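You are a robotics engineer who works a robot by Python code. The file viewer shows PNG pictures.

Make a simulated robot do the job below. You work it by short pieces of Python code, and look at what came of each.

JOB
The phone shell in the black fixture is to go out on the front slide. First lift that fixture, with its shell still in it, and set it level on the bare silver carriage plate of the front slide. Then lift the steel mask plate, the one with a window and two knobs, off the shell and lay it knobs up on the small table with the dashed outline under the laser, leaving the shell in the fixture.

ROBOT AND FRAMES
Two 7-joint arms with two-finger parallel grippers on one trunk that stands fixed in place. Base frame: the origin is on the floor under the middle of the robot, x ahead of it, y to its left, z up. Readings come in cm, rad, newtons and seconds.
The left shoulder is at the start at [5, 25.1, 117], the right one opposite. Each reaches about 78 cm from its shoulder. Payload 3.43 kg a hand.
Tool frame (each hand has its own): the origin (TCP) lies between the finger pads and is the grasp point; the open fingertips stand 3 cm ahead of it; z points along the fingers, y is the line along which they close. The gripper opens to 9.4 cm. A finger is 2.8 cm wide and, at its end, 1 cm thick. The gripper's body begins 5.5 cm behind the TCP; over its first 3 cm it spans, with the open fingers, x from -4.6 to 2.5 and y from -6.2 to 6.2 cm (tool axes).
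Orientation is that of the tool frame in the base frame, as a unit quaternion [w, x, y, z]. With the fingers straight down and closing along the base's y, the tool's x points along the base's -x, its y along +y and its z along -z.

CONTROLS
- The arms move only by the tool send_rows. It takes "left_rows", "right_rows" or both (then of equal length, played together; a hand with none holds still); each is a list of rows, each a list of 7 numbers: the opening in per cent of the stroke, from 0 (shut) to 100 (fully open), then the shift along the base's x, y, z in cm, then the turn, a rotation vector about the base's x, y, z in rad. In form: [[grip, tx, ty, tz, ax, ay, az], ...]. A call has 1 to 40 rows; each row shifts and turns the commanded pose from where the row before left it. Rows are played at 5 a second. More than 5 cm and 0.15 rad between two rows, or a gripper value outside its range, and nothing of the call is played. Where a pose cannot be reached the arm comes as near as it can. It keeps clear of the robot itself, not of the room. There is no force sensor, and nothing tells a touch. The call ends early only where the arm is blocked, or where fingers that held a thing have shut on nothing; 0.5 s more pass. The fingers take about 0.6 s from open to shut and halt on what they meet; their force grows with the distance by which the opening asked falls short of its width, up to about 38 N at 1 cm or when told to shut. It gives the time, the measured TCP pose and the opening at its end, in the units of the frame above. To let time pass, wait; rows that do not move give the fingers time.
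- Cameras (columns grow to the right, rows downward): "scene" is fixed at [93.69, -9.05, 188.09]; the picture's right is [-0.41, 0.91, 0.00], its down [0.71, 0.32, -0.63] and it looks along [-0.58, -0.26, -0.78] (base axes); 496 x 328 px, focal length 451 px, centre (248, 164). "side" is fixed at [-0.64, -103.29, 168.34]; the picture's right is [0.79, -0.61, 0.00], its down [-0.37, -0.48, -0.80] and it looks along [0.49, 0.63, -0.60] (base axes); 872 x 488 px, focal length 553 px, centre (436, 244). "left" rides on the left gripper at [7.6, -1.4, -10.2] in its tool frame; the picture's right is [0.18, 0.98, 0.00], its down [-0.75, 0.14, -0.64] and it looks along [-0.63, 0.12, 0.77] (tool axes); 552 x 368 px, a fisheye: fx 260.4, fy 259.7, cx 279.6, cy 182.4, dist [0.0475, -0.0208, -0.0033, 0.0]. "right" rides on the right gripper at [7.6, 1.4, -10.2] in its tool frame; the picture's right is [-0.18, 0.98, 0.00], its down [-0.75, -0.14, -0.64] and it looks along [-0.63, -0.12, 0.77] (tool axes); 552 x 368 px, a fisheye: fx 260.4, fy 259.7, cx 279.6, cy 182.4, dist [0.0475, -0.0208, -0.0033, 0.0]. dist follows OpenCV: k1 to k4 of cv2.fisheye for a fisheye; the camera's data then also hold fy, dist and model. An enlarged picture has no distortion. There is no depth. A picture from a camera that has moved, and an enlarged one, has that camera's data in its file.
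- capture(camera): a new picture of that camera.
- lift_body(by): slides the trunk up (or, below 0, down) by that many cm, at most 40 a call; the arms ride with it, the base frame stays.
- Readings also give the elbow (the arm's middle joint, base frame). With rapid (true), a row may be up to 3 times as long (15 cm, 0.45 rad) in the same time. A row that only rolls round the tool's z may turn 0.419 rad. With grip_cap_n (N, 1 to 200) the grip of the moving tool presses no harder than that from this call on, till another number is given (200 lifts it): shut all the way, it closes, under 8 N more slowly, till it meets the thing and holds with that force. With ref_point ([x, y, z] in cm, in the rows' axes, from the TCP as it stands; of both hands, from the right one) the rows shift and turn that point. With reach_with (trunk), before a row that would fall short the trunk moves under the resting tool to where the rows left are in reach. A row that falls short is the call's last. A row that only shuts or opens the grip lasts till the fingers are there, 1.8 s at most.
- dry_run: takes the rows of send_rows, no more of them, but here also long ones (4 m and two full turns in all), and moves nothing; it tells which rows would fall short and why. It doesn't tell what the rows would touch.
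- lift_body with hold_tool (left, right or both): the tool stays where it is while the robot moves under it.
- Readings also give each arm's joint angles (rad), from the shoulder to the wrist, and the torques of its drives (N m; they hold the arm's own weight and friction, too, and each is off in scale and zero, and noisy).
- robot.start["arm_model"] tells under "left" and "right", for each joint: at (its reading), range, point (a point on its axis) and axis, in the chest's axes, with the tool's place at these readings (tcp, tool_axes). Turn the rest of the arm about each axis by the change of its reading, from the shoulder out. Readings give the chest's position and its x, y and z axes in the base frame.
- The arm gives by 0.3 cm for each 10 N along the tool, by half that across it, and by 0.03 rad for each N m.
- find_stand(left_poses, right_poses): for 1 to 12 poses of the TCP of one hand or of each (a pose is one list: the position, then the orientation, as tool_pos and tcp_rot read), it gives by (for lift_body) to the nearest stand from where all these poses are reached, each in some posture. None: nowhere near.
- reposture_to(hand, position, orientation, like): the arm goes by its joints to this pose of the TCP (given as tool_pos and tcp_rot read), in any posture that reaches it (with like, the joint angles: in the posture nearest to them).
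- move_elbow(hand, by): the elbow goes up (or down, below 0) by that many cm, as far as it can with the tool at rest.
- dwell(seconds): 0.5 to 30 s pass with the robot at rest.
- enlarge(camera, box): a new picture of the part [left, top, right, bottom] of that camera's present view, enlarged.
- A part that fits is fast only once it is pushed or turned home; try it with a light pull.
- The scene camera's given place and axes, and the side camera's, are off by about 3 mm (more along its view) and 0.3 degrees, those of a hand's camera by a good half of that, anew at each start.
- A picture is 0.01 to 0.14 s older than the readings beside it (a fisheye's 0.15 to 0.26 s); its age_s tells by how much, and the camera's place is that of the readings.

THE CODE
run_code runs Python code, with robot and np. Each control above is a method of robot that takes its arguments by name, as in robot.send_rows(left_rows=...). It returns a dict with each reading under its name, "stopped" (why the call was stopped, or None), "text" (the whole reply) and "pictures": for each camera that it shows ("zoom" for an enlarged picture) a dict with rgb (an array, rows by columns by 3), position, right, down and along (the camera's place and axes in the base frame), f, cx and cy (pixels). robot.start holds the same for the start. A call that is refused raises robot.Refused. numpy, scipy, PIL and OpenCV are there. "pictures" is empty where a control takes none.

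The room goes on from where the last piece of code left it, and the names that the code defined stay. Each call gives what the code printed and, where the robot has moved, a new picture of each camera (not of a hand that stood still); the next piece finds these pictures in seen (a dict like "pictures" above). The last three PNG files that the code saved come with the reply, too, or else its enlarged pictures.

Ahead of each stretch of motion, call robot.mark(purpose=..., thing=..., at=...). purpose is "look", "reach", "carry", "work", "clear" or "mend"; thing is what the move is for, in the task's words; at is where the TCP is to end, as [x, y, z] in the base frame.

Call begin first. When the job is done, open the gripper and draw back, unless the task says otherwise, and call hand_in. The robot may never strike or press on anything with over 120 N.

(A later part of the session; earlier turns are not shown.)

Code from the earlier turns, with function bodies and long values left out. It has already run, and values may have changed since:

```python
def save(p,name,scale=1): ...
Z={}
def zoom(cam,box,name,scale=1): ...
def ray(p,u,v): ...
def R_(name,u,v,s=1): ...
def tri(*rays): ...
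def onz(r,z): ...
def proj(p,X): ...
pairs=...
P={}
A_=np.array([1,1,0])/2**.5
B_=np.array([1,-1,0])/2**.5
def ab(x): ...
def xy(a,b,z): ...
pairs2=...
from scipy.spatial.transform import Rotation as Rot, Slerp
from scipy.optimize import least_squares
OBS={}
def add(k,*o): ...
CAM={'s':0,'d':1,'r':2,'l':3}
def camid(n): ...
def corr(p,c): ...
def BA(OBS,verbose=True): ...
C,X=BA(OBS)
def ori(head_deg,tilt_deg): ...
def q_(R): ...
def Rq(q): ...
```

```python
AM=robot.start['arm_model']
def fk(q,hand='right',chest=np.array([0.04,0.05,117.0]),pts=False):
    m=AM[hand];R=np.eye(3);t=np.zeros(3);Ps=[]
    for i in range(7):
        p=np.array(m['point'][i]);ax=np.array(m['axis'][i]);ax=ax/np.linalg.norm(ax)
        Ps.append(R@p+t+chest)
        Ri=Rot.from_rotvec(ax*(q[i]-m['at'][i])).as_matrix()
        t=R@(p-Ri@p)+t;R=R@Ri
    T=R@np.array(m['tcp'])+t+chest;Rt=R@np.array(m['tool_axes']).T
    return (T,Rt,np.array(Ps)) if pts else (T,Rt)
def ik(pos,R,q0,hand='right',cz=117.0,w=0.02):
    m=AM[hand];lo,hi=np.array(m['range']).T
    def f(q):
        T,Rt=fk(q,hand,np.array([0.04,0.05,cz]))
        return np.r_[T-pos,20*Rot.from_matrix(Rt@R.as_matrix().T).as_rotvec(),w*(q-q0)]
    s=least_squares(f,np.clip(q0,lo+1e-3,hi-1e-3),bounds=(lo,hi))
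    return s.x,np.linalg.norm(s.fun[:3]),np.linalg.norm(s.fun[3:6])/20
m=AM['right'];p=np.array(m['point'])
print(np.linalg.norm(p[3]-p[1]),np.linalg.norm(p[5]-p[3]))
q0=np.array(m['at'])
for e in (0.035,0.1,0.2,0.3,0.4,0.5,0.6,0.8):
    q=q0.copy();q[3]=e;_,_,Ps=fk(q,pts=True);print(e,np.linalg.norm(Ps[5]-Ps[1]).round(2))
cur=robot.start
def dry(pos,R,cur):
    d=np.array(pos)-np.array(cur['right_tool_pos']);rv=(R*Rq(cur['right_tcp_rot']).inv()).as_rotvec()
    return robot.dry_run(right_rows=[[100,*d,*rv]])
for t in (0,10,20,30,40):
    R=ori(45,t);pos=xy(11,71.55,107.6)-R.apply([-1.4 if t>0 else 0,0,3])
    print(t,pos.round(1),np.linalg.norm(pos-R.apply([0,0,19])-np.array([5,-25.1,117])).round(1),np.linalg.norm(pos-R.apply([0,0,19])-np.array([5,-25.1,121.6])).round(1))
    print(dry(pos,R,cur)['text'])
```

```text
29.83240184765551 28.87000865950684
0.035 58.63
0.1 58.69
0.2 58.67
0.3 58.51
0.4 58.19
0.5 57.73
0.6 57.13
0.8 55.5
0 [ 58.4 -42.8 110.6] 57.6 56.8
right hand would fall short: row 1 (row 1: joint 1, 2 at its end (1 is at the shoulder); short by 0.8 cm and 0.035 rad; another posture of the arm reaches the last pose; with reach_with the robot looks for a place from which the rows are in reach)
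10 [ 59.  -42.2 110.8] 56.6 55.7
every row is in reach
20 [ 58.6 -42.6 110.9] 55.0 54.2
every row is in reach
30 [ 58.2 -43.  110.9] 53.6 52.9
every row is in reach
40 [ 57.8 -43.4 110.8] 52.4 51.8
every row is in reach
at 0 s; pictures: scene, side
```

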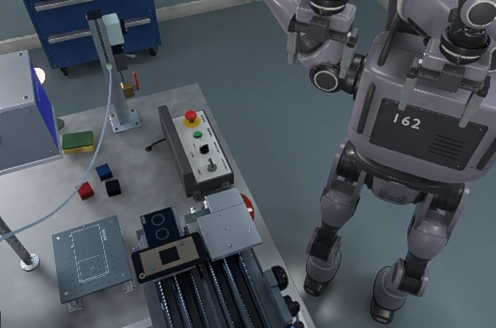

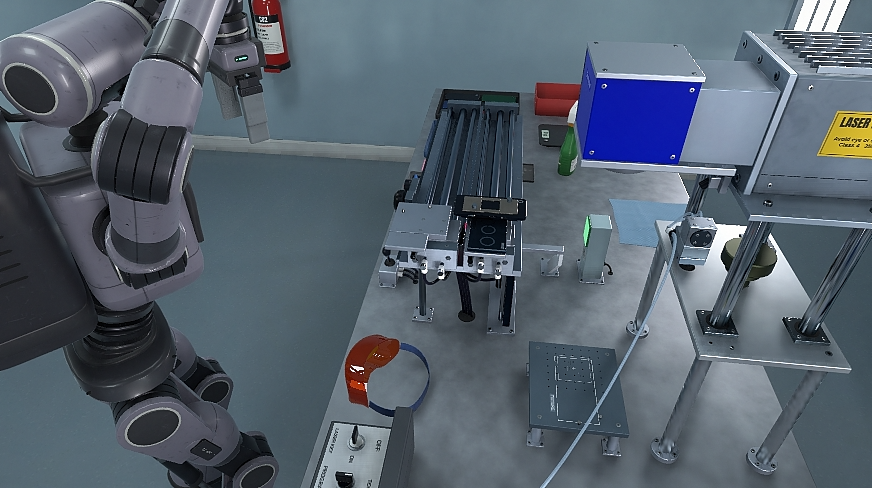

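```python
def Rc(n,u,v,s=1):
    return ray(corr(Z[n],C[camid(n)]),(u+0.5)/s-0.5,(v+0.5)/s-0.5)
for k,(a,b) in {'laser top +a near':(('s5',80,237,2),('d5',657,72,1.5)),'laser top -a near':(('s5',66,118,2),('d5',677,145,1.5)),'laser plate +a near':(('s5',143,366,2),('d5',628,258,1.5))}.items():
    x,e=tri(Rc(*a),Rc(*b));print(k,ab(x),e)
# hose
hs=[(257,165),(258,220),(252,280),(238,335),(215,390),(185,440),(140,487),(90,520),(40,541),(0,557)]
hd=[(672,232),(674,250),(668,270),(655,303),(640,333),(622,366),(600,403),(580,433),(560,462),(541,487)]
hd=np.array(hd,float);tt=np.linspace(0,len(hd)-1,400);hdi=np.c_[np.interp(tt,range(len(hd)),hd[:,0]),np.interp(tt,range(len(hd)),hd[:,1])]
for u,v in hs:
    r=Rc('s5',u,v,2);res=[tri(r,Rc('side',*w)) for w in hdi];i=np.argmin([e[0] for x,e in res]);print((u,v),hdi[i].round(),ab(res[i][0]),res[i][1])
zoom('right',[20,0,220,220],'r2',2)
zoom('side',[290,320,480,488],'d7',1.2)
```

```text
laser top +a near [  5.76  83.34 144.5 ] [0.02 0.02]
laser top -a near [ -6.6   83.26 144.5 ] [0.01 0.01]
laser plate +a near [  5.73  83.41 132.52] [0.02 0.02]
(257, 165) [541. 487.] [-40.86  75.89 111.74] [3.8 3.8]
(258, 220) [541. 487.] [-37.86  77.05 106.49] [3.3 3.3]
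(252, 280) [541. 487.] [-34.56  78.73 100.71] [2.34 2.34]
(238, 335) [541. 487.] [-31.55  80.77  95.45] [0.97 0.97]
(215, 390) [553. 471.] [-26.91  84.01  92.29] [0. 0.]
(185, 440) [580. 433.] [-20.41  88.21  92.82] [0.02 0.02]
(140, 487) [609. 388.] [-13.41  92.94  95.82] [0. 0.]
(90, 520) [634. 343.] [ -7.52  96.85 100.51] [0. 0.]
(40, 541) [655. 302.] [ -2.88  99.79 105.68] [0.01 0.01]
(0, 557) [668. 268.] [  0.85 101.55 110.03] [0. 0.]
r2 (552, 552, 3) {'f': 233.8, 'cx': 501.2, 'cy': 501.2}
d7 (488, 872, 3) {'f': 1605.9, 'cx': 584.1, 'cy': -220.8}
at 0 s; pictures: r2.png, d7.png
```

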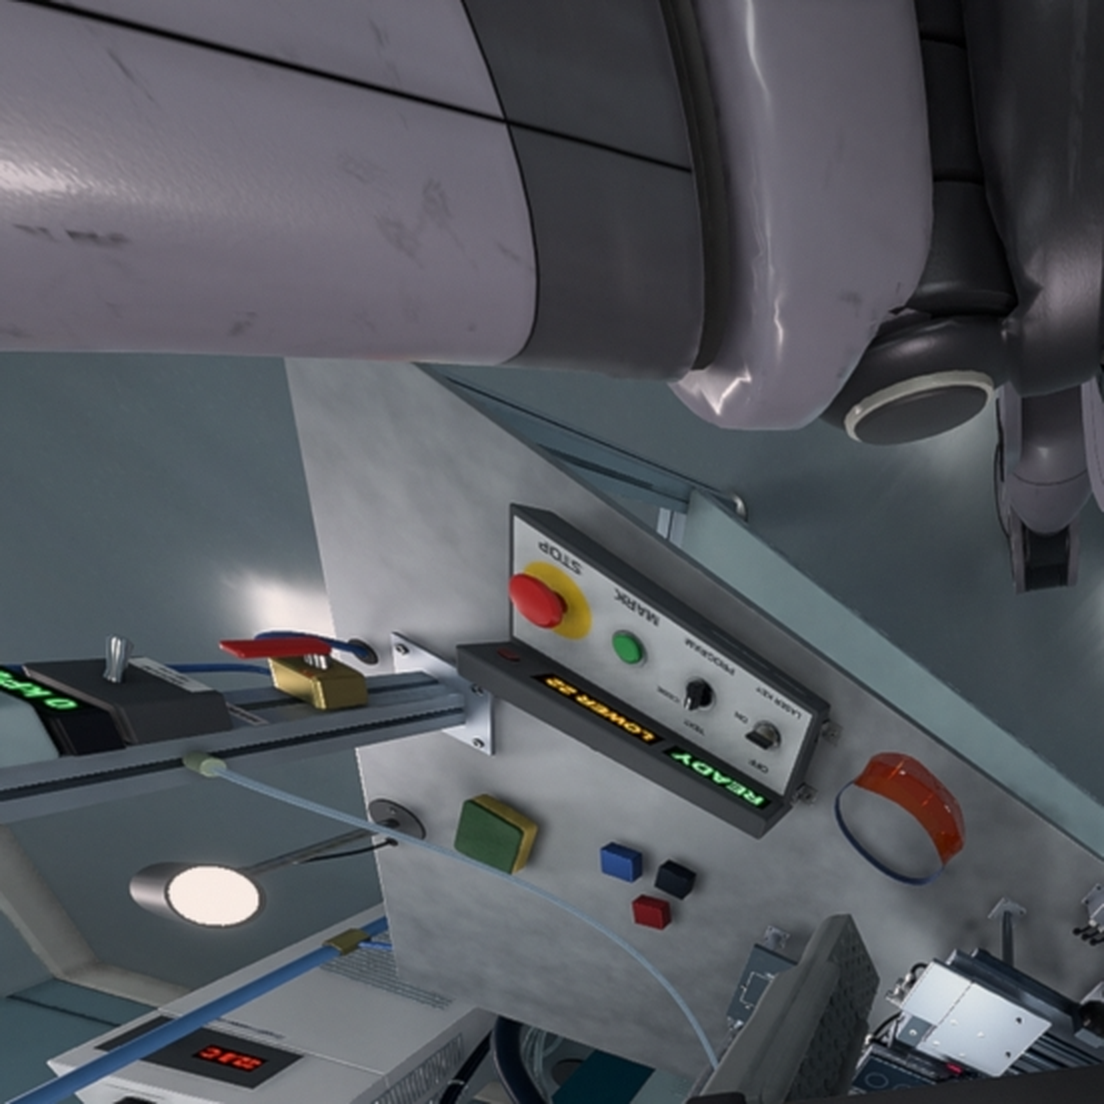

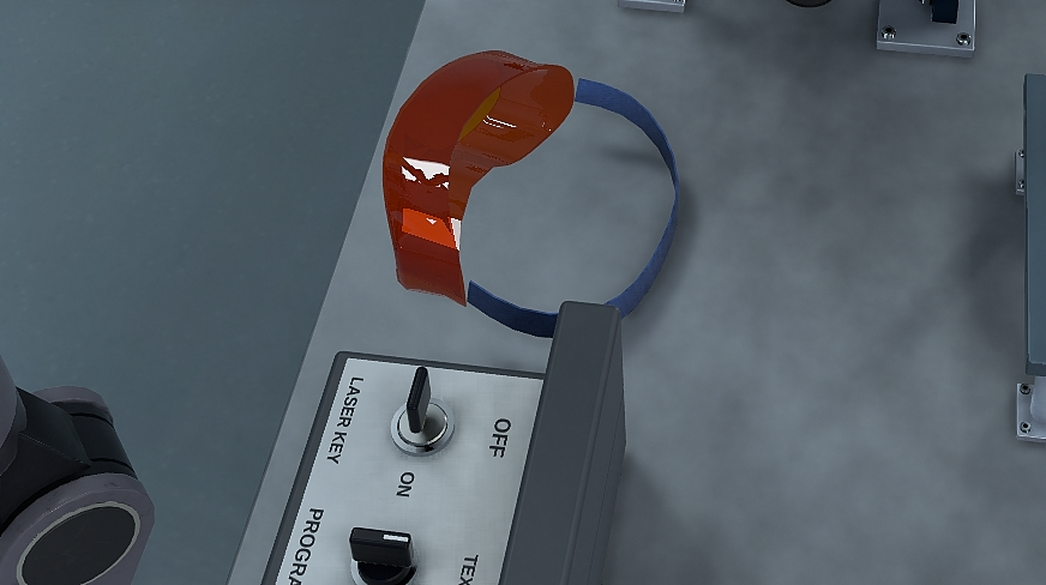

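```python
for k,(a,b) in {'box top':(('s5',447,402,2),('d7',562,302,1.2)),'key':(('s5',496,392,2),('d7',422,426,1.2))}.items():
    x,e=tri(Rc(*a),Rc(*b));print(k,ab(x),e)
np.set_printoptions(suppress=True,linewidth=160,precision=3)
Rg=ori(45,6);pg=xy(11.3,71.55,107.75)-Rg.apply([0,0,3])
rng=np.random.default_rng(0);lo,hi=np.array(AM['right']['range']).T
sol=[]
for i in range(60):
    q,e1,e2=ik(pg,Rg,rng.uniform(lo,hi),w=0.002)
    if e1<.02 and e2<.002: sol.append(q)
sol.sort(key=lambda q:q[2])
for q in sol:
    _,_,Ps=fk(q,pts=True);print(q.round(2),'elbow',ab(Ps[3]),'margin',np.minimum(q-lo,hi-q).min().round(2))
```

```text
box top [-17.2   58.81  90.09] [0.28 0.28]
key [-21.02  52.07  84.33] [0.03 0.03]
[ 2.09  0.54 -2.57  0.65 -0.67  1.49 -0.91] elbow [ -7.66  47.98 128.62] margin 0.0
[ 2.09  0.54 -2.57  0.65 -0.67  1.49 -0.91] elbow [ -7.66  47.98 128.62] margin 0.0
[ 2.09  0.54 -2.57  0.65 -0.67  1.49 -0.91] elbow [ -7.66  47.98 128.62] margin 0.0
[ 2.05  0.59 -2.35  0.65  2.28 -1.54  2.28] elbow [ -8.43  48.62 127.48] margin 0.22
[ 1.92  0.65 -1.92  0.65 -1.23  1.64 -0.8 ] elbow [ -9.18  49.61 124.94] margin 0.36
[ 1.88  0.66 -1.77  0.65 -1.34  1.68 -0.79] elbow [ -9.21  49.85 124.05] margin 0.33
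[ 1.86  0.66 -1.73  0.65 -1.37  1.69 -0.79] elbow [ -9.21  49.91 123.79] margin 0.31
[ 1.85  0.66 -1.69  0.65 -1.4   1.7  -0.79] elbow [ -9.19  49.96 123.55] margin 0.3
[ 1.84  0.66 -1.68  0.65  1.73 -1.71  2.36] elbow [ -9.19  49.98 123.46] margin 0.3
[ 1.79  0.67 -1.52  0.65  1.61 -1.75  2.36] elbow [ -9.05  50.15 122.54] margin 0.26
[ 1.69  0.65 -1.22  0.65  1.36 -1.83  2.35] elbow [ -8.45  50.33 120.74] margin 0.18
[ 1.69  0.65 -1.2   0.65 -1.8   1.84 -0.79] elbow [ -8.38  50.33 120.6 ] margin 0.17
[ 1.54  0.55 -0.63  0.65  0.84 -1.98  2.27] elbow [ -6.07  49.99 117.7 ] margin 0.03
[ 1.51  0.52 -0.52  0.65 -2.42  2.01 -0.9 ] elbow [ -5.41  49.8  117.24] margin 0.0
[ 1.51  0.52 -0.52  0.65  0.73 -2.01  2.24] elbow [ -5.4   49.8  117.24] margin 0.0
[ 1.56  0.14  0.73  0.65  2.42  2.01 -1.34] elbow [  2.79  45.81 118.11] margin 0.0
[ 1.56  0.14  0.73  0.65 -0.73 -2.01  1.8 ] elbow [  2.79  45.81 118.1 ] margin 0.0
[-1.08  2.57  0.74  0.65  2.32 -1.53  2.27] elbow [ -8.28  48.49 127.75] margin 0.0
[-1.08  2.57  0.74  0.65  2.32 -1.53  2.27] elbow [ -8.28  48.49 127.75] margin 0.0
[-1.08  2.57  0.74  0.65  2.32 -1.53  2.27] elbow [ -8.28  48.49 127.75] margin 0.0
[-1.08  2.57  0.74  0.65  2.32 -1.53  2.27] elbow [ -8.28  48.49 127.75] margin 0.0
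[-1.08  2.57  0.75  0.65 -0.83  1.53 -0.87] elbow [ -8.27  48.49 127.74] margin 0.0
[ 1.58  0.11  0.82  0.65  2.31  1.98 -1.37] elbow [  3.21  45.48 118.64] margin 0.02
[ 1.6   0.1   0.91  0.65  2.22  1.96 -1.39] elbow [  3.55  45.2  119.15] margin 0.05
[-1.14  2.53  0.96  0.65 -1.01  1.58 -0.84] elbow [ -8.82  49.04 126.55] margin 0.01
[-1.15  2.52  1.01  0.65  2.09 -1.59  2.31] elbow [ -8.92  49.16 126.26] margin 0.0
[-1.15  2.52  1.01  0.65  2.09 -1.59  2.31] elbow [ -8.92  49.16 126.26] margin 0.0
[ 1.65  0.06  1.08  0.65  2.03  1.91 -1.42] elbow [  4.07  44.67 120.31] margin 0.1
[ 1.78  0.03  1.47  0.65 -1.52 -1.78  1.68] elbow [  4.44  43.75 123.26] margin 0.23
[ 1.8   0.02  1.54  0.65 -1.59 -1.76  1.68] elbow [  4.39  43.64 123.8 ] margin 0.25
[ 1.81  0.02  1.56  0.65 -1.61 -1.75  1.68] elbow [  4.36  43.62 123.94] margin 0.26
[ 1.82  0.02  1.59  0.65  1.51  1.74 -1.46] elbow [  4.32  43.59 124.15] margin 0.27
[ 1.86  0.03  1.71  0.65 -1.76 -1.7   1.69] elbow [  4.08  43.45 125.12] margin 0.31
[ 1.89  0.03  1.8   0.65 -1.85 -1.67  1.7 ] elbow [  3.84  43.4  125.78] margin 0.34
[ 1.91  0.04  1.86  0.65 -1.91 -1.65  1.7 ] elbow [  3.64  43.38 126.23] margin 0.36
[ 2.    0.08  2.18  0.65  0.92  1.55 -1.38] elbow [  2.22  43.51 128.3 ] margin 0.39
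[ 2.03  0.11  2.29  0.65 -2.34 -1.52  1.78] elbow [  1.6   43.64 128.91] margin 0.28
[ 2.09  0.17  2.53  0.65  0.55  1.47 -1.29] elbow [  0.02  44.11 129.96] margin 0.04
[ 2.09  0.18  2.57  0.65  0.51  1.46 -1.28] elbow [ -0.24  44.2  130.09] margin 0.0
at 0 s; pictures: none, as the robot has not moved
```

```python
Rp=ori(45,18);pp=xy(9.5,68,118)
for like in ([2.1,.6,-2.0,.9,-1.1,1.6,-.8],[2.2,.6,-2.3,.9,-.9,1.6,-.8],[1.9,.6,-1.6,.9,-1.4,1.7,-.8]):
    q1,e1,e2=ik(pp,Rp,np.array(like));print(q1,e1,e2)
    p0=fk(q0)[0]
    for s in np.linspace(0,1,9):
        T,Rt,Ps=fk(q0+(q1-q0)*s,pts=True);u=(pp-p0)/np.linalg.norm(pp-p0)
        print('  ',ab(T),'off',np.linalg.norm(np.cross(T-p0,u)).round(1),'z',Rt[:,2].round(2),'wrist',ab(Ps[5]),'elbow',ab(Ps[3]))
```

```text
[ 2.176  0.847 -1.996  0.986 -1.071  1.578 -0.667] 9.46239130915892e-06 4.7490652863697085e-07
   [ -0.45  34.13 134.54] off 0.0 z [ 0.  0. -1.] wrist [ -0.45  34.14 153.54] elbow [-26.08  35.57 140.32]
   [ -6.15  41.95 135.85] off 8.5 z [ 0.17  0.25 -0.96] wrist [-11.68  43.03 154.  ] elbow [-32.65  35.38 135.69]
   [-11.6   49.26 133.46] off 15.4 z [ 0.3   0.45 -0.84] wrist [-21.67  51.23 149.45] elbow [-36.53  36.49 129.57]
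   [-13.66  55.59 128.04] off 18.8 z [ 0.36  0.6  -0.71] wrist [-26.6   58.74 141.59] elbow [-37.29  38.97 123.47]
   [-11.01  60.37 121.82] off 17.7 z [ 0.35  0.7  -0.63] wrist [-25.07  65.07 133.7 ] elbow [-35.13  42.41 118.91]
   [ -4.8   63.15 116.91] off 13.2 z [ 0.28  0.74 -0.62] wrist [-18.4   69.33 128.65] elbow [-30.83  46.02 117.02]
   [  2.28  64.38 114.32] off 8.2 z [ 0.19  0.69 -0.7 ] wrist [ -9.56  70.98 127.64] elbow [-25.53  48.83 118.25]
   [  7.6   65.52 114.39] off 4.6 z [ 0.16  0.52 -0.84] wrist [ -1.55  70.27 130.35] elbow [-20.43  49.96 122.32]
   [  9.5  68.  118. ] off 0.0 z [ 0.22  0.22 -0.95] wrist [  3.63  67.99 136.07] elbow [-16.49  48.79 128.32]
[ 2.301  0.793 -2.278  0.986 -0.88   1.492 -0.725] 8.656096349905357e-06 5.084354547435468e-07
   [ -0.45  34.13 134.54] off 0.0 z [ 0.  0. -1.] wrist [ -0.45  34.14 153.54] elbow [-26.08  35.57 140.32]
   [ -6.25  42.06 135.6 ] off 8.6 z [ 0.16  0.28 -0.95] wrist [-12.08  43.71 153.61] elbow [-32.9   35.36 135.45]
   [-11.46  49.43 132.76] off 15.2 z [ 0.29  0.51 -0.81] wrist [-22.13  52.43 148.19] elbow [-36.78  36.59 129.01]
   [-12.73  55.67 126.91] off 17.9 z [ 0.34  0.67 -0.66] wrist [-26.32  60.18 139.4 ] elbow [-37.24  39.29 122.73]
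   [ -8.97  60.03 120.55] off 15.8 z [ 0.3   0.77 -0.55] wrist [-23.47  66.34 131.09] elbow [-34.61  42.96 118.34]
   [ -1.95  62.15 115.79] off 11.0 z [ 0.22  0.8  -0.55] wrist [-15.7   70.01 126.28] elbow [-29.88  46.63 117.01]
   [  5.12  62.9  113.33] off 7.4 z [ 0.14  0.74 -0.66] wrist [ -6.68  70.98 125.84] elbow [-24.41  49.22 119.08]
   [  9.46  64.38 113.57] off 5.6 z [ 0.13  0.55 -0.83] wrist [  0.38  70.02 129.28] elbow [-19.53  49.78 124.02]
   [  9.5  68.  118. ] off 0.0 z [ 0.22  0.22 -0.95] wrist [  3.63  67.99 136.07] elbow [-16.21  47.72 130.68]
[ 1.958  0.877 -1.554  0.986 -1.341  1.717 -0.614] 1.056993321207409e-05 4.865608461675588e-07
   [ -0.45  34.13 134.54] off 0.0 z [ 0.  0. -1.] wrist [ -0.45  34.14 153.54] elbow [-26.08  35.57 140.32]
   [ -6.    41.82 136.15] off 8.5 z [ 0.18  0.2  -0.96] wrist [-11.14  42.2  154.43] elbow [-32.27  35.59 135.9 ]
   [-11.63  49.05 134.33] off 15.6 z [ 0.32  0.37 -0.87] wrist [-20.87  49.76 150.92] elbow [-36.07  36.69 130.14]
   [-14.57  55.45 129.51] off 19.7 z [ 0.39  0.5  -0.78] wrist [-26.49  56.91 144.23] elbow [-37.07  38.95 124.26]
   [-13.28  60.62 123.53] off 19.8 z [ 0.39  0.59 -0.71] wrist [-26.45  63.3  136.96] elbow [-35.37  42.1  119.51]
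   [ -8.23  64.12 118.44] off 16.3 z [ 0.33  0.63 -0.7 ] wrist [-21.25  68.15 131.68] elbow [-31.5   45.56 116.93]
   [ -1.34  65.96 115.53] off 10.8 z [ 0.26  0.6  -0.75] wrist [-12.9   70.65 129.85] elbow [-26.33  48.52 117.06]
   [  5.13  66.89 115.25] off 5.2 z [ 0.2   0.47 -0.86] wrist [ -3.92  70.48 131.56] elbow [-20.84  50.22 119.87]
   [  9.5  68.  118. ] off 0.0 z [ 0.22  0.22 -0.95] wrist [  3.63  67.99 136.07] elbow [-15.96  50.02 124.81]
at 0 s; pictures: none, as the robot has not moved
```

```python
Rp=ori(45,16);pp=xy(9.5,66,122)
q1,e1,e2=ik(pp,Rp,np.array([2.25,.7,-2.2,.9,-.9,1.6,-.8]));print(q1,e1,e2)
p0=fk(q0)[0]
for s in np.linspace(0,1,9):
    T,Rt,Ps=fk(q0+(q1-q0)*s,pts=True);u=(pp-p0)/np.linalg.norm(pp-p0)
    print('  ',ab(T),'off',np.linalg.norm(np.cross(T-p0,u)).round(1),'cam',ab(T+Rt@[7.6,1.4,-10.2]),'wrist',ab(Ps[5]))
robot.mark(purpose='reach',thing='black fixture',at=[float(v) for v in pg.round(1)])
try:
    cur=robot.reposture_to(hand='right',position=[float(v) for v in pp],orientation=[float(v) for v in q_(Rp)],like=[float(v) for v in q1])
    print(cur['text'])
except robot.Refused as e: print('refused',e)
```

```text
[ 2.351  0.761 -2.218  0.972 -0.916  1.609 -0.667] 6.576526568848906e-06 3.3298618027448344e-07
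   [ -0.45  34.13 134.54] off 0.0 cam [ -4.83  27.77 144.74] wrist [ -0.45  34.14 153.54]
   [ -6.62  41.93 135.77] off 8.8 cam [-10.44  35.07 145.88] wrist [-12.38  43.47 153.81]
   [-12.04  49.09 133.01] off 15.7 cam [-15.87  43.62 143.93] wrist [-22.58  52.05 148.55]
   [-13.31  55.14 127.36] off 18.6 cam [-17.66  52.4  139.08] wrist [-26.69  59.81 140.02]
   [ -9.42  59.39 121.48] off 16.8 cam [-13.75  59.83 133.51] wrist [-23.59  66.06 132.23]
   [ -2.28  61.41 117.43] off 12.1 cam [ -5.21  64.35 129.53] wrist [-15.52  69.75 128.2 ]
   [  4.89  62.   115.83] off 8.3 cam [  4.49  65.84 128.03] wrist [ -6.24  70.48 128.68]
   [  9.34  63.1  116.91] off 5.8 cam [ 11.7   66.19 129.1 ] wrist [  0.98  68.93 132.94]
   [  9.5  66.  122. ] off 0.0 cam [ 13.99  67.4  133.9 ] wrist [  4.26  65.99 140.26]
time_s: 5.6
left_tool_pos: [27.85, -1.8, 134.69]
left_tcp_rot: [0.0, 0.0, 1.0, 0.0]
left_width: 9.39
left_joint angles: [2.445, 0.01, -1.356, 1.185, -0.761, 2.005, -1.677]
left_joint torques: [7.6, 4.3, 3.31, -3.48, 0.08, 0.03, 0.03]
left_elbow: [23.64, 23.73, 139.92]
right_tool_pos: [53.45, -39.95, 122.11]
right_tcp_rot: [-0.053, 0.915, 0.378, 0.128]
right_width: 9.41
right_joint angles: [2.313, 0.775, -2.131, 0.967, -0.976, 1.637, -0.648]
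right_joint torques: [12.36, -5.78, 4.56, -1.54, 0.25, -0.37, 0.08]
right_elbow: [22.32, -44.67, 131.45]
trunk travel left (down, up): [-38.6, 4.6]
chest position: [0.03, 0.04, 116.97]
chest axes: [[1.0, 0.0, 0.0001], [0.0, 1.0, 0.0001], [-0.0001, -0.0001, 1.0]]
at 6 s; pictures: scene, right, side
```

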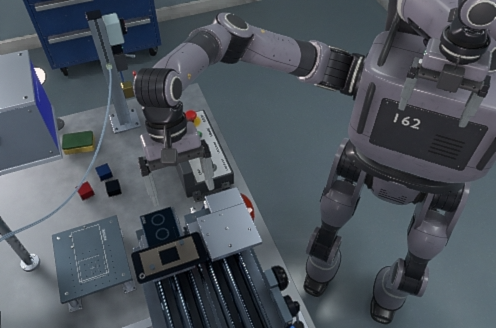

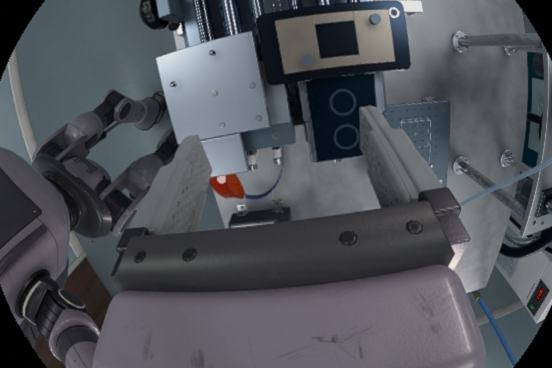

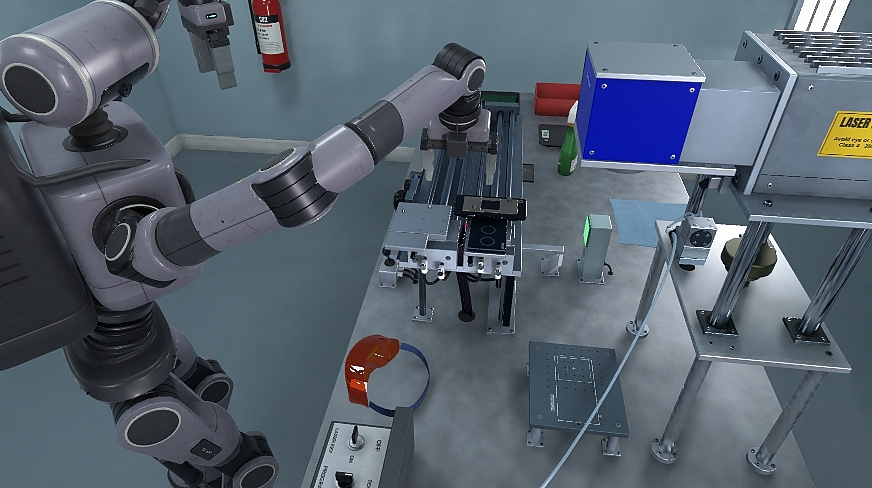

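```python
ST={'p1':cur}
zoom('right',[145,20,295,185],'r3',2)
zoom('right',[250,0,420,170],'r4',2)
zoom('side',[400,120,530,200],'d8',1.5)
```

```text
r3 (552, 552, 3) {'f': 693.6, 'cx': 477.6, 'cy': 544.3}
r4 (552, 552, 3) {'f': 624.0, 'cx': 94.4, 'cy': 581.6}
d8 (488, 872, 3) {'f': 3372.3, 'cx': 259.1, 'cy': 756.4}
at 6 s; pictures: r3.png, r4.png, d8.png
```

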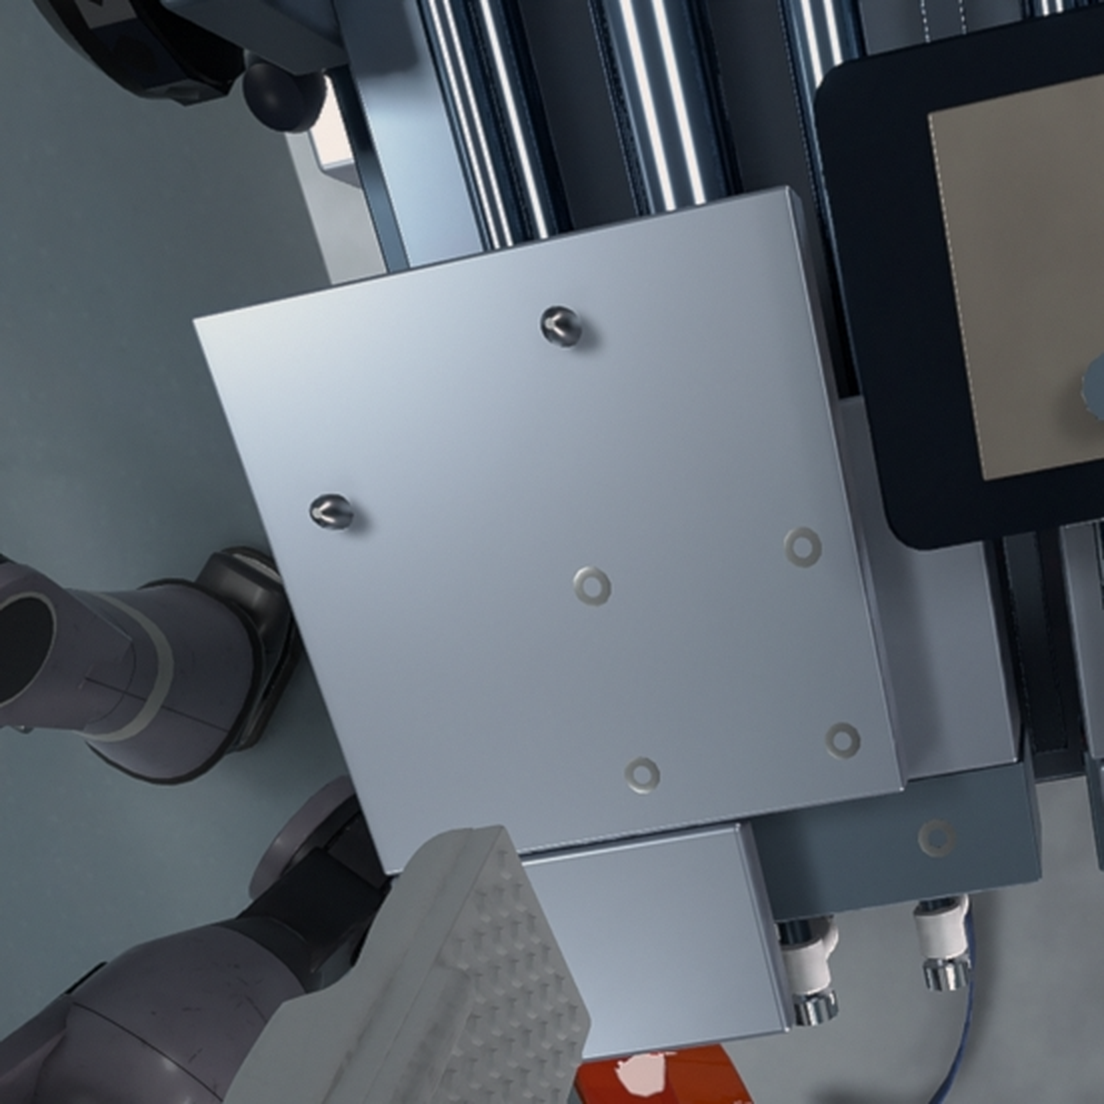

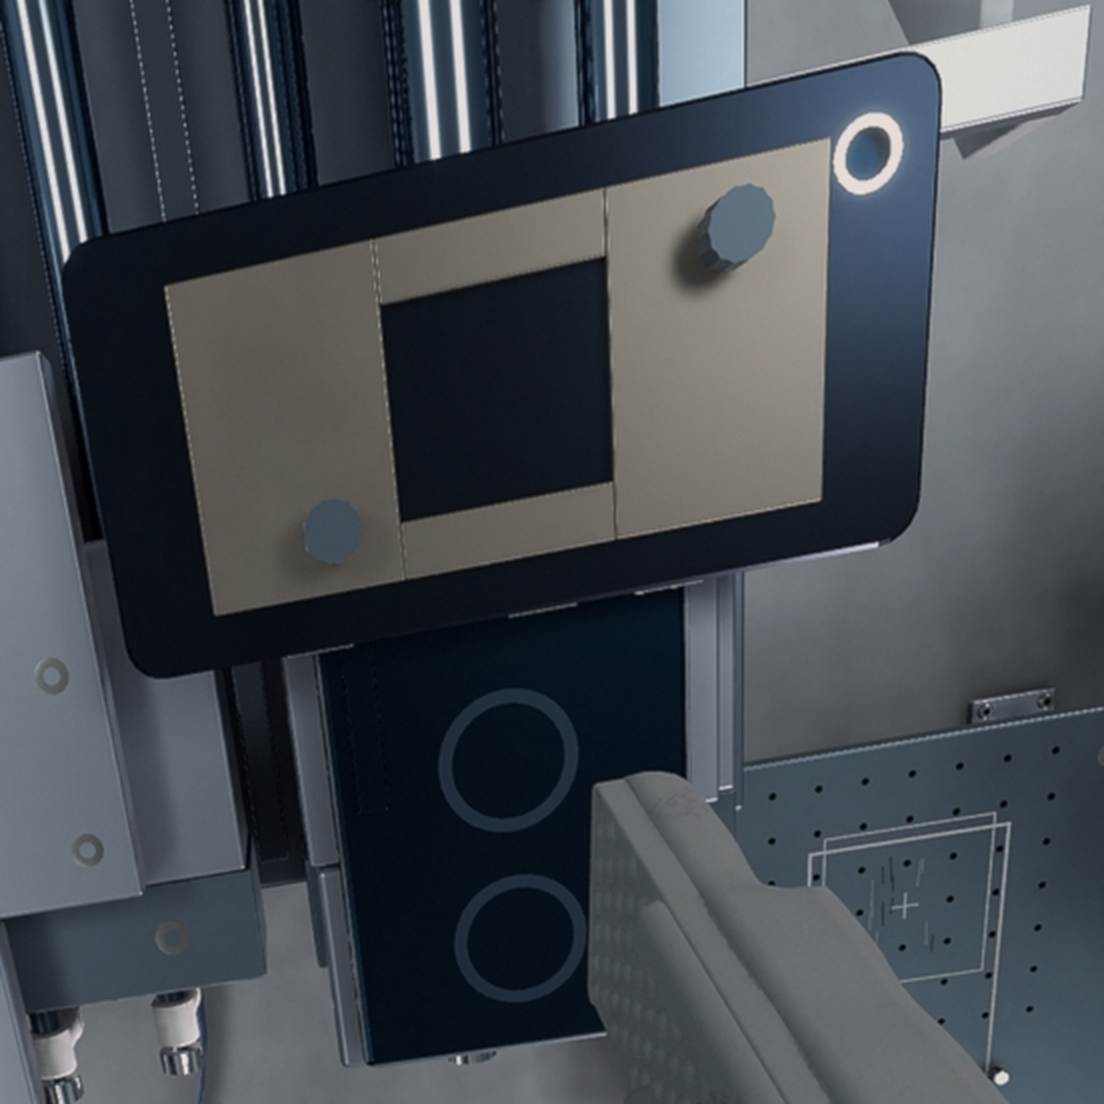

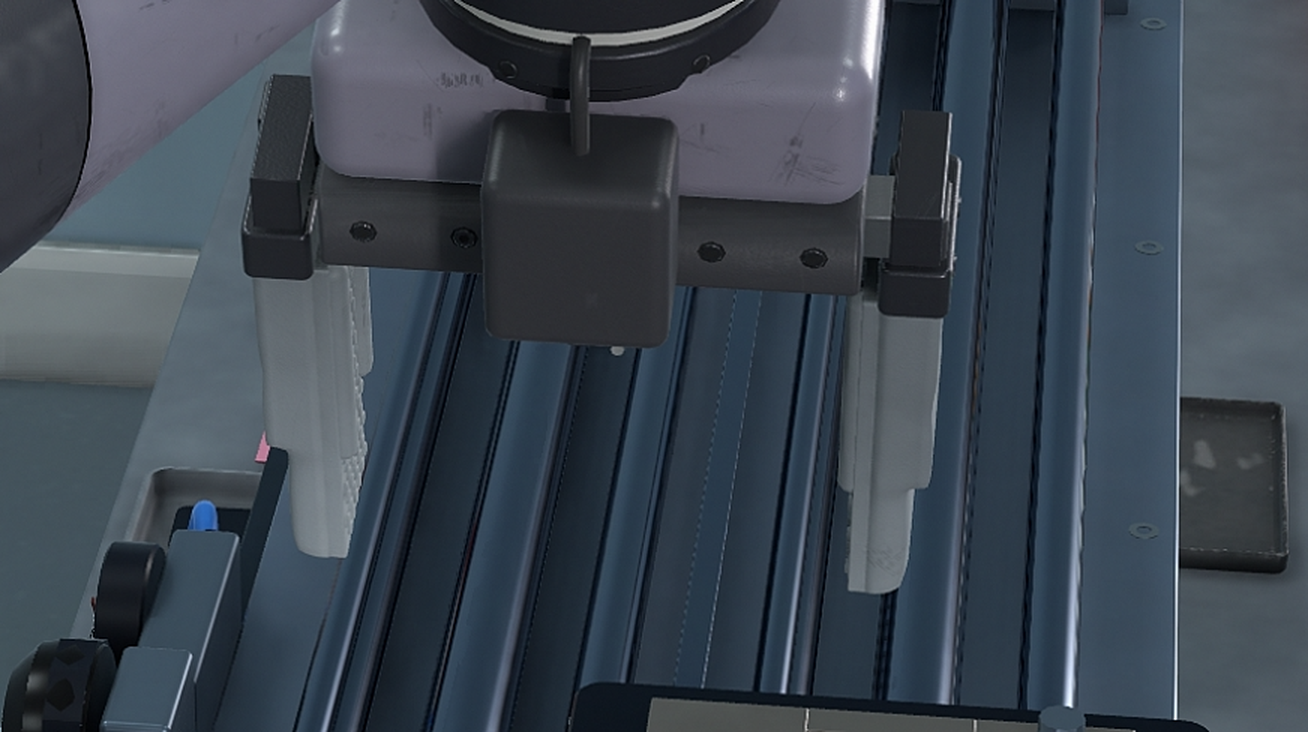

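```python
for k,u,v in [('screw a',842,740),('screw b',802,547),('screw c',642,775),('screw d',592,586),('car near +y',194,320),('car far +y',788,186),('car far -y',903,790),('car near -y',386,874),('ext far -y',786,1030),('mask near,+y',929,114),('mask NL(near-robot,-y)',984,479),('pin1 tip',553,324),('pin2 tip',318,512)]: add(k,'r3',u,v,2)
for k,u,v in [('screw a',87,850),('screw b',51,676),('ring1',520,938),('ring2',509,760),('tab cross',905,906),('mask NL(near-robot,-y)',215,615),('mask far,-y',822,499),('mask far,+y',830,138),('mask near,+y',165,287),('knobA top',333,531),('knobB top',741,224),('cam ring',868,153),('out3',1009,824),('out4',810,855)]: add(k,'r4',u,v,2)
C,X=BA(OBS)
def toolpt(cur,v): return np.array(cur['right_tool_pos'])+Rq(cur['right_tcp_rot']).apply(v)
def pj(n,x,s): return ((proj(corr(Z[n],C[camid(n)]),x)+.5)*s-.5).round()
for v in ([1.4,4.7,3],[-1.4,4.7,3],[1.4,-4.7,3],[-1.4,-4.7,3]):
    x=toolpt(cur,v);print(v,pj('r3',x,2),pj('r4',x,2),pj('d8',x,1.5))
```

```text
[[ 0.06   0.028  0.032 -0.002  0.006  0.004]
 [-0.008  0.056 -0.09  -0.005  0.     0.001]
 [-0.15  -0.083 -0.09  -0.003 -0.001 -0.004]
 [-0.286 -0.038 -0.09   0.001 -0.001  0.003]] 0.4149349112099957
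mask NL(near-robot,-y) [ 13.89  66.45 109.8 ]
mask far,-y [ 13.88  76.79 109.85]
mask far,+y [ 18.83  76.8  109.84]
mask near,+y [ 18.84  66.46 109.82]
knobA top [ 14.82  68.64 110.64]
knobB top [ 17.85  75.21 110.65]
cam ring [ 18.54  77.42 109.69]
ring1 [  6.71  71.62 108.27]
ring2 [ 10.29  71.63 108.26]
fx corner far [  4.45  75.02 108.22]
fx corner near [  4.49  68.2  108.2 ]
car far -y [  8.74  63.92 107.45]
car far +y [ 18.79  63.93 107.37]
screw a [  9.85  62.95 107.46]
screw b [ 13.33  62.95 107.47]
screw c [  9.85  58.96 107.48]
screw d [ 13.34  58.97 107.46]
pin1 tip [ 17.45  59.7  108.19]
pin2 tip [ 15.39  54.7  108.21]
car near +y [ 18.76  53.25 107.38]
car near -y [  8.69  53.28 107.43]
ext near -y [  4.17  53.27 107.44]
ext far -y [  4.18  60.58 107.37]
ext far +y [  8.61  60.62 107.38]
tab c1 [-14.35  81.42  84.94]
tab c2 [-14.31  98.29  85.05]
tab c3 [ 5.14 98.36 85.08]
tab c4 [ 5.27 81.47 84.96]
tab cross [-0.91 89.89 85.13]
tab pin1 [-13.28  89.85  85.74]
tab pin2 [-11.66  93.68  85.73]
tab pin3 [-8.35 93.65 85.75]
out1 [-13.01  86.34  85.17]
out2 [-13.02  93.4   85.19]
out3 [ 1.63 93.45 85.19]
out4 [ 1.65 86.34 85.14]
[1.4, 4.7, 3] [1415.  646.] [603. 765.] [859. 479.]
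[-1.4, 4.7, 3] [1408.  886.] [596. 981.] [848. 585.]
[1.4, -4.7, 3] [515. 798.] [-207.  902.] [373. 447.]
[-1.4, -4.7, 3] [ 604. 1006.] [-127. 1089.] [354. 553.]
at 6 s; pictures: none, as the robot has not moved
```

```python
zoom('right',[150,115,240,205],'r5',1.5)
zoom('right',[335,90,425,180],'r6',1.5)
zoom('scene',[130,125,230,210],'s6',2)
```

```text
r5 (552, 552, 3) {'f': 1396.5, 'cx': 766.2, 'cy': 409.9}
r6 (552, 552, 3) {'f': 1289.9, 'cx': -278.1, 'cy': 546.2}
s6 (328, 496, 3) {'f': 1738.7, 'cx': 510.4, 'cy': 150.5}
at 6 s; pictures: r5.png, r6.png, s6.png
```

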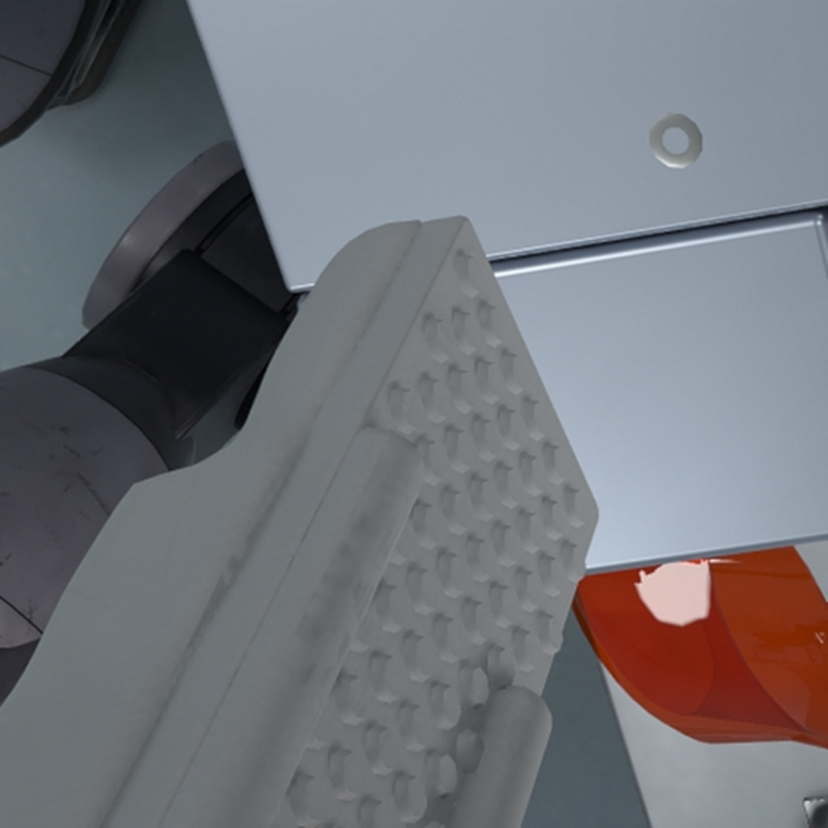

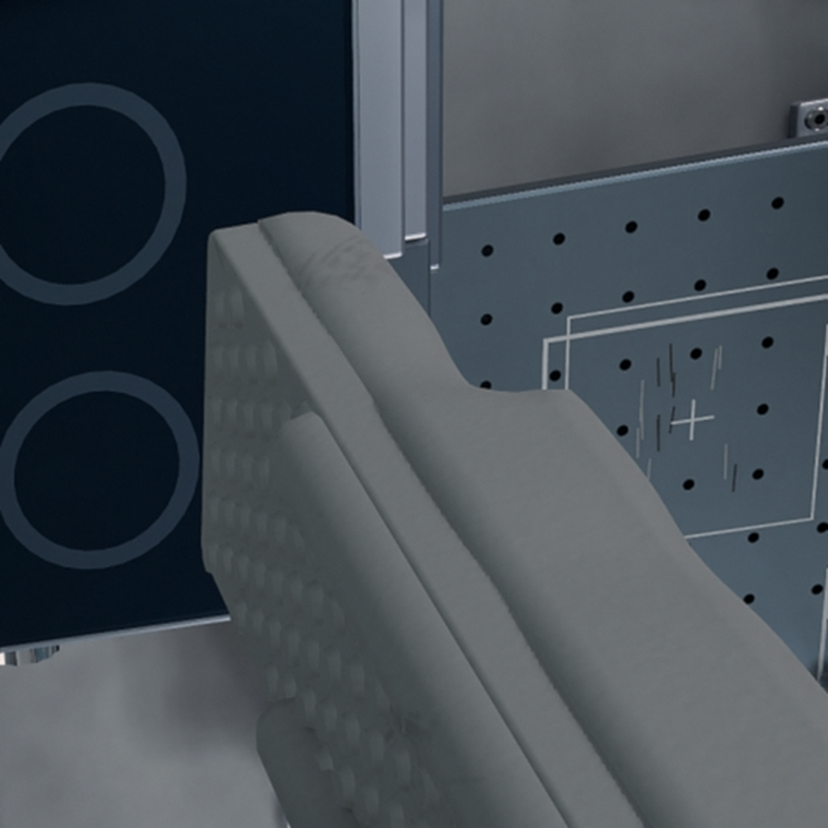

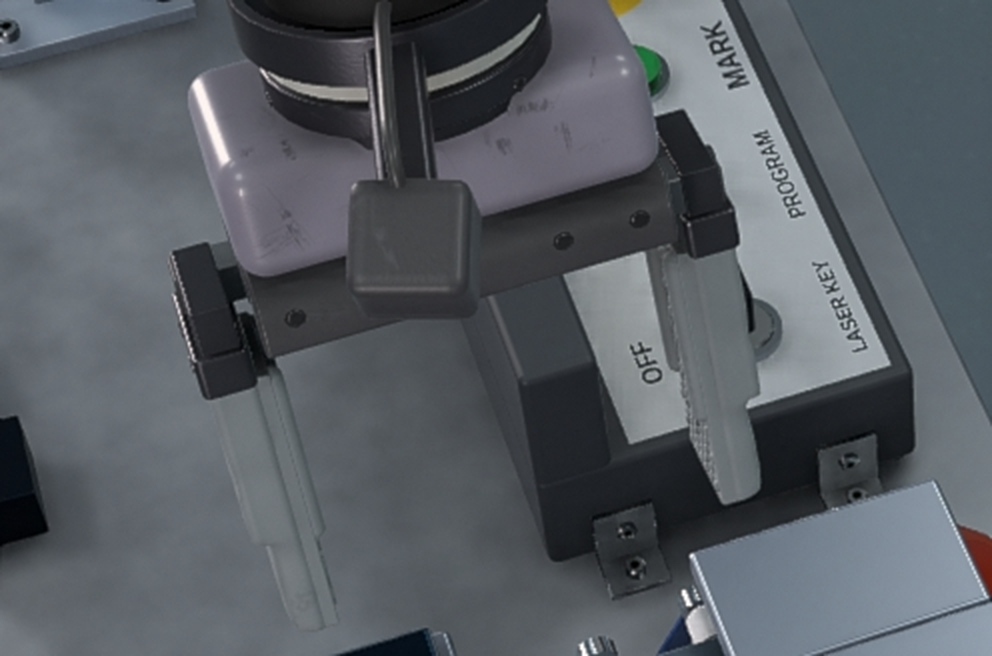

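```python
TOBS=[((1,-1),'p1',('r5',468,213,1.5)),((-1,-1),'p1',('r5',600,515,1.5)),((1,1),'p1',('r6',209,229,1.5)),((-1,1),'p1',('r6',202,563,1.5)),
      ((-1,1),'p1',('d8',849,591,1.5)),((-1,-1),'p1',('d8',347,558,1.5)),((1,1),'p1',('s6',338,625,2)),((1,-1),'p1',('s6',725,506,2))]
def BA2(OBS,verbose=True):
    keys=[k for k in OBS if len(OBS[k])>1]
    X0=np.array([tri(*[R_(*o) for o in OBS[k]])[0] for k in keys])
    sig=np.array([[.2,.2,.35,.004,.004,.004]]*2+[[.12,.12,.18,.0022,.0022,.0022]]*2)
    def f(x):
        C=x[:24].reshape(4,6);g=x[24:27];X=x[27:].reshape(-1,3);r=[(C/sig).ravel(),(g-[1.35,4.75,3.0])/[.1,.07,.05]]
        cc={n:corr(Z[n],C[camid(n)]) for n in {o[0] for k in keys for o in OBS[k]}|{t[2][0] for t in TOBS}}
        for (sx,sy),st,(n,u,v,s) in TOBS:
            r.append((proj(cc[n],toolpt(ST[st],g*[sx,sy,1]))-np.array([(u+.5)/s-.5,(v+.5)/s-.5]))/(2.5 if n[0]=='r' else 1.))
        for k,Xi in zip(keys,X):
            for n,u,v,s in OBS[k]:
                r.append((proj(cc[n],Xi)-np.array([(u+.5)/s-.5,(v+.5)/s-.5]))/1.0)
        return np.concatenate(r)
    s=least_squares(f,np.r_[np.zeros(24),1.4,4.7,3,X0.ravel()],loss='soft_l1',x_scale='jac')
    C=s.x[:24].reshape(4,6);X=dict(zip(keys,s.x[27:].reshape(-1,3)))
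    if verbose:
        print(C.round(4),s.x[24:27],np.sqrt(np.mean(s.fun[27:]**2)),s.fun[27:27+2*len(TOBS)])
        for k in keys: print(k,ab(X[k]))
    return C,X
C,X=BA2(OBS)
for k,(n,u,v,s),z in [('fx L1',('r4',318,657,2),108.2),('fx L2',('r4',369,1063,2),108.2),('fx R1',('r4',684,590,2),108.25),('fx R2',('r4',687,770,2),108.25),('shell edge',('r4',480,617,2),109.5),('rear main L',('r4',286,657,2),107.45),('rear main R',('r4',718,580,2),107.45),('rear ext L',('r4',345,1065,2),107.45)]:
    print(k,ab(onz(Rc(n,u,v,s),z)))
```

```text
[[ 0.276  0.22  -0.47  -0.001  0.004  0.005]
 [-0.011 -0.021 -0.529 -0.006  0.001 -0.   ]
 [-0.054 -0.336 -0.311 -0.009 -0.001 -0.006]
 [-0.077  0.015 -0.104  0.001 -0.002  0.001]] [1.417 4.785 2.994] 0.4763937058012203 [-0.109 -2.162  0.992 -0.345  1.487  0.867  0.622 -0.198 -1.097 -0.346 -0.271 -1.004  1.342  0.531  0.244  0.411]
mask NL(near-robot,-y) [ 14.06  66.55 109.76]
mask far,-y [ 14.07  76.94 109.82]
mask far,+y [ 19.04  76.94 109.81]
mask near,+y [ 19.04  66.55 109.78]
knobA top [ 15.01  68.74 110.6 ]
knobB top [ 18.06  75.35 110.62]
cam ring [ 18.76  77.56 109.66]
ring1 [  6.84  71.76 108.24]
ring2 [ 10.44  71.76 108.22]
fx corner far [  4.57  75.16 108.18]
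fx corner near [  4.59  68.31 108.17]
car far -y [  8.87  64.01 107.4 ]
car far +y [ 18.97  64.01 107.31]
screw a [  9.98  63.04 107.41]
screw b [ 13.49  63.03 107.42]
screw c [  9.98  59.02 107.42]
screw d [ 13.49  59.02 107.4 ]
pin1 tip [ 17.63  59.76 108.14]
pin2 tip [ 15.54  54.73 108.15]
car near +y [ 18.93  53.27 107.3 ]
car near -y [  8.81  53.3  107.35]
ext near -y [  4.25  53.29 107.37]
ext far -y [  4.27  60.65 107.32]
ext far +y [  8.74  60.68 107.32]
tab c1 [-14.34  81.65  84.8 ]
tab c2 [-14.31  98.61  84.94]
tab c3 [ 5.26 98.66 84.97]
tab c4 [ 5.37 81.69 84.82]
tab cross [-0.85 90.13 85.01]
tab pin1 [-13.28  90.12  85.62]
tab pin2 [-11.64  93.97  85.62]
tab pin3 [-8.31 93.93 85.64]
out1 [-12.99  86.59  85.04]
out2 [-13.01  93.69  85.07]
out3 [ 1.7  93.72 85.07]
out4 [ 1.71 86.57 85.01]
fx L1 [ 12.97  68.33 108.2 ]
fx L2 [  4.57  68.36 108.2 ]
fx R1 [ 12.96  75.16 108.25]
fx R2 [  9.71  75.17 108.25]
shell edge [ 13.2   71.24 109.5 ]
rear main L [ 13.04  67.74 107.45]
rear main R [ 12.99  76.02 107.45]
rear ext L [  4.33  67.85 107.45]
at 6 s; pictures: none, as the robot has not moved
```

```python
def pose(cur): return np.array(cur['right_tool_pos'],float),Rq(cur['right_tcp_rot'])
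def bez(Ps,s):
    Ps=[np.array(p,float) for p in Ps]
    while len(Ps)>1: Ps=[(1-s)*a+s*b for a,b in zip(Ps[:-1],Ps[1:])]
    return Ps[0]
def ease(t): t=np.clip(t,0,1);return t*t*(3-2*t)
def rows_from(poses,grips):
    rows=[]
    for (p0,R0),(p1,R1),g in zip(poses[:-1],poses[1:],grips):
        rows.append([float(g),*map(float,p1-p0),*map(float,(R1*R0.inv()).as_rotvec())])
    return rows
def path(cur,ctrl,R1,n,rot_end=1.0,rot_start=0.0):
    p0,R0=pose(cur) if isinstance(cur,dict) else cur
    sl=Slerp([0,1],Rot.concatenate([R0,R1]));out=[]
    for i in range(n+1):
        s=ease(i/n);out.append((bez([p0]+list(ctrl),s),sl(ease((i/n-rot_start)/(rot_end-rot_start)))))
    return out
def show(cur):
    p,R=pose(cur);M=R.as_matrix()
    print('stopped',cur['stopped'],'tcp',ab(p),'tip',ab(p+R.apply([0,0,3])),'w',cur['right_width'],'\n y axis',np.array([M[:,1]@A_,M[:,1]@B_,M[2,1]]).round(4),'tilt',np.degrees(np.arccos(-M[2,2])).round(2),'q',cur['right_joint angles'],'tq',cur['right_joint torques'],'chest',cur['chest position'])
Rg=ori(45,7);pg=xy(11.15,71.7,107.72)-Rg.apply([0,0,3])
ps=path(cur,[pg+xy(-1.3,0,7),pg+xy(-.6,0,3.5)],Rg,13,rot_end=0.9)
for p,R in ps: print(ab(p+R.apply([0,0,3])),np.linalg.norm(p-R.apply([0,0,19])-[5,-25.1,117]).round(1))
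rows=rows_from(ps,[100]*13)
d=robot.dry_run(right_rows=rows+[[100,0,0,1,0,0,0]]*3);print(d['text'])
if 'every row' in d['text']:
    robot.mark(purpose='reach',thing='black fixture',at=[float(v) for v in pg.round(1)])
    cur=robot.send_rows(right_rows=rows);show(cur);ST['g1']=cur
    zoom('side',[440,190,540,270],'d9',1.5)
    zoom('right',[150,40,410,240],'r7',2)
```

```text
[ 10.37  66.04 119.23] 53.8
[ 10.36  66.23 119.07] 53.9
[ 10.33  66.74 118.66] 54.2
[ 10.29  67.47 118.03] 54.7
[ 10.26  68.31 117.25] 55.3
[ 10.23  69.16 116.37] 55.8
[ 10.23  69.94 115.44] 56.3
[ 10.24  70.59 114.52] 56.8
[ 10.28  71.08 113.64] 57.1
[ 10.34  71.41 112.86] 57.3
[ 10.4   71.6  112.19] 57.4
[ 10.47  71.68 111.67] 57.4
[ 10.53  71.7  111.34] 57.4
[ 10.55  71.7  111.22] 57.3
every row is in reach
stopped None tcp [ 10.18  71.67 114.11] tip [ 10.54  71.66 111.13] w 9.41 
 y axis [ 0.     1.    -0.004] tilt 6.93 q [2.032, 0.595, -2.15, 0.56, -1.016, 1.66, -0.881] tq [14.93, -3.58, 2.82, -1.98, 0.06, -0.21, 0.05] chest [0.05, 0.06, 116.97]
d9 (488, 872, 3) {'f': 3372.3, 'cx': 106.6, 'cy': 329.4}
r7 (552, 552, 3) {'f': 460.2, 'cx': 274.8, 'cy': 371.6}
at 9 s; pictures: scene, right, side, d9.png, r7.png
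```

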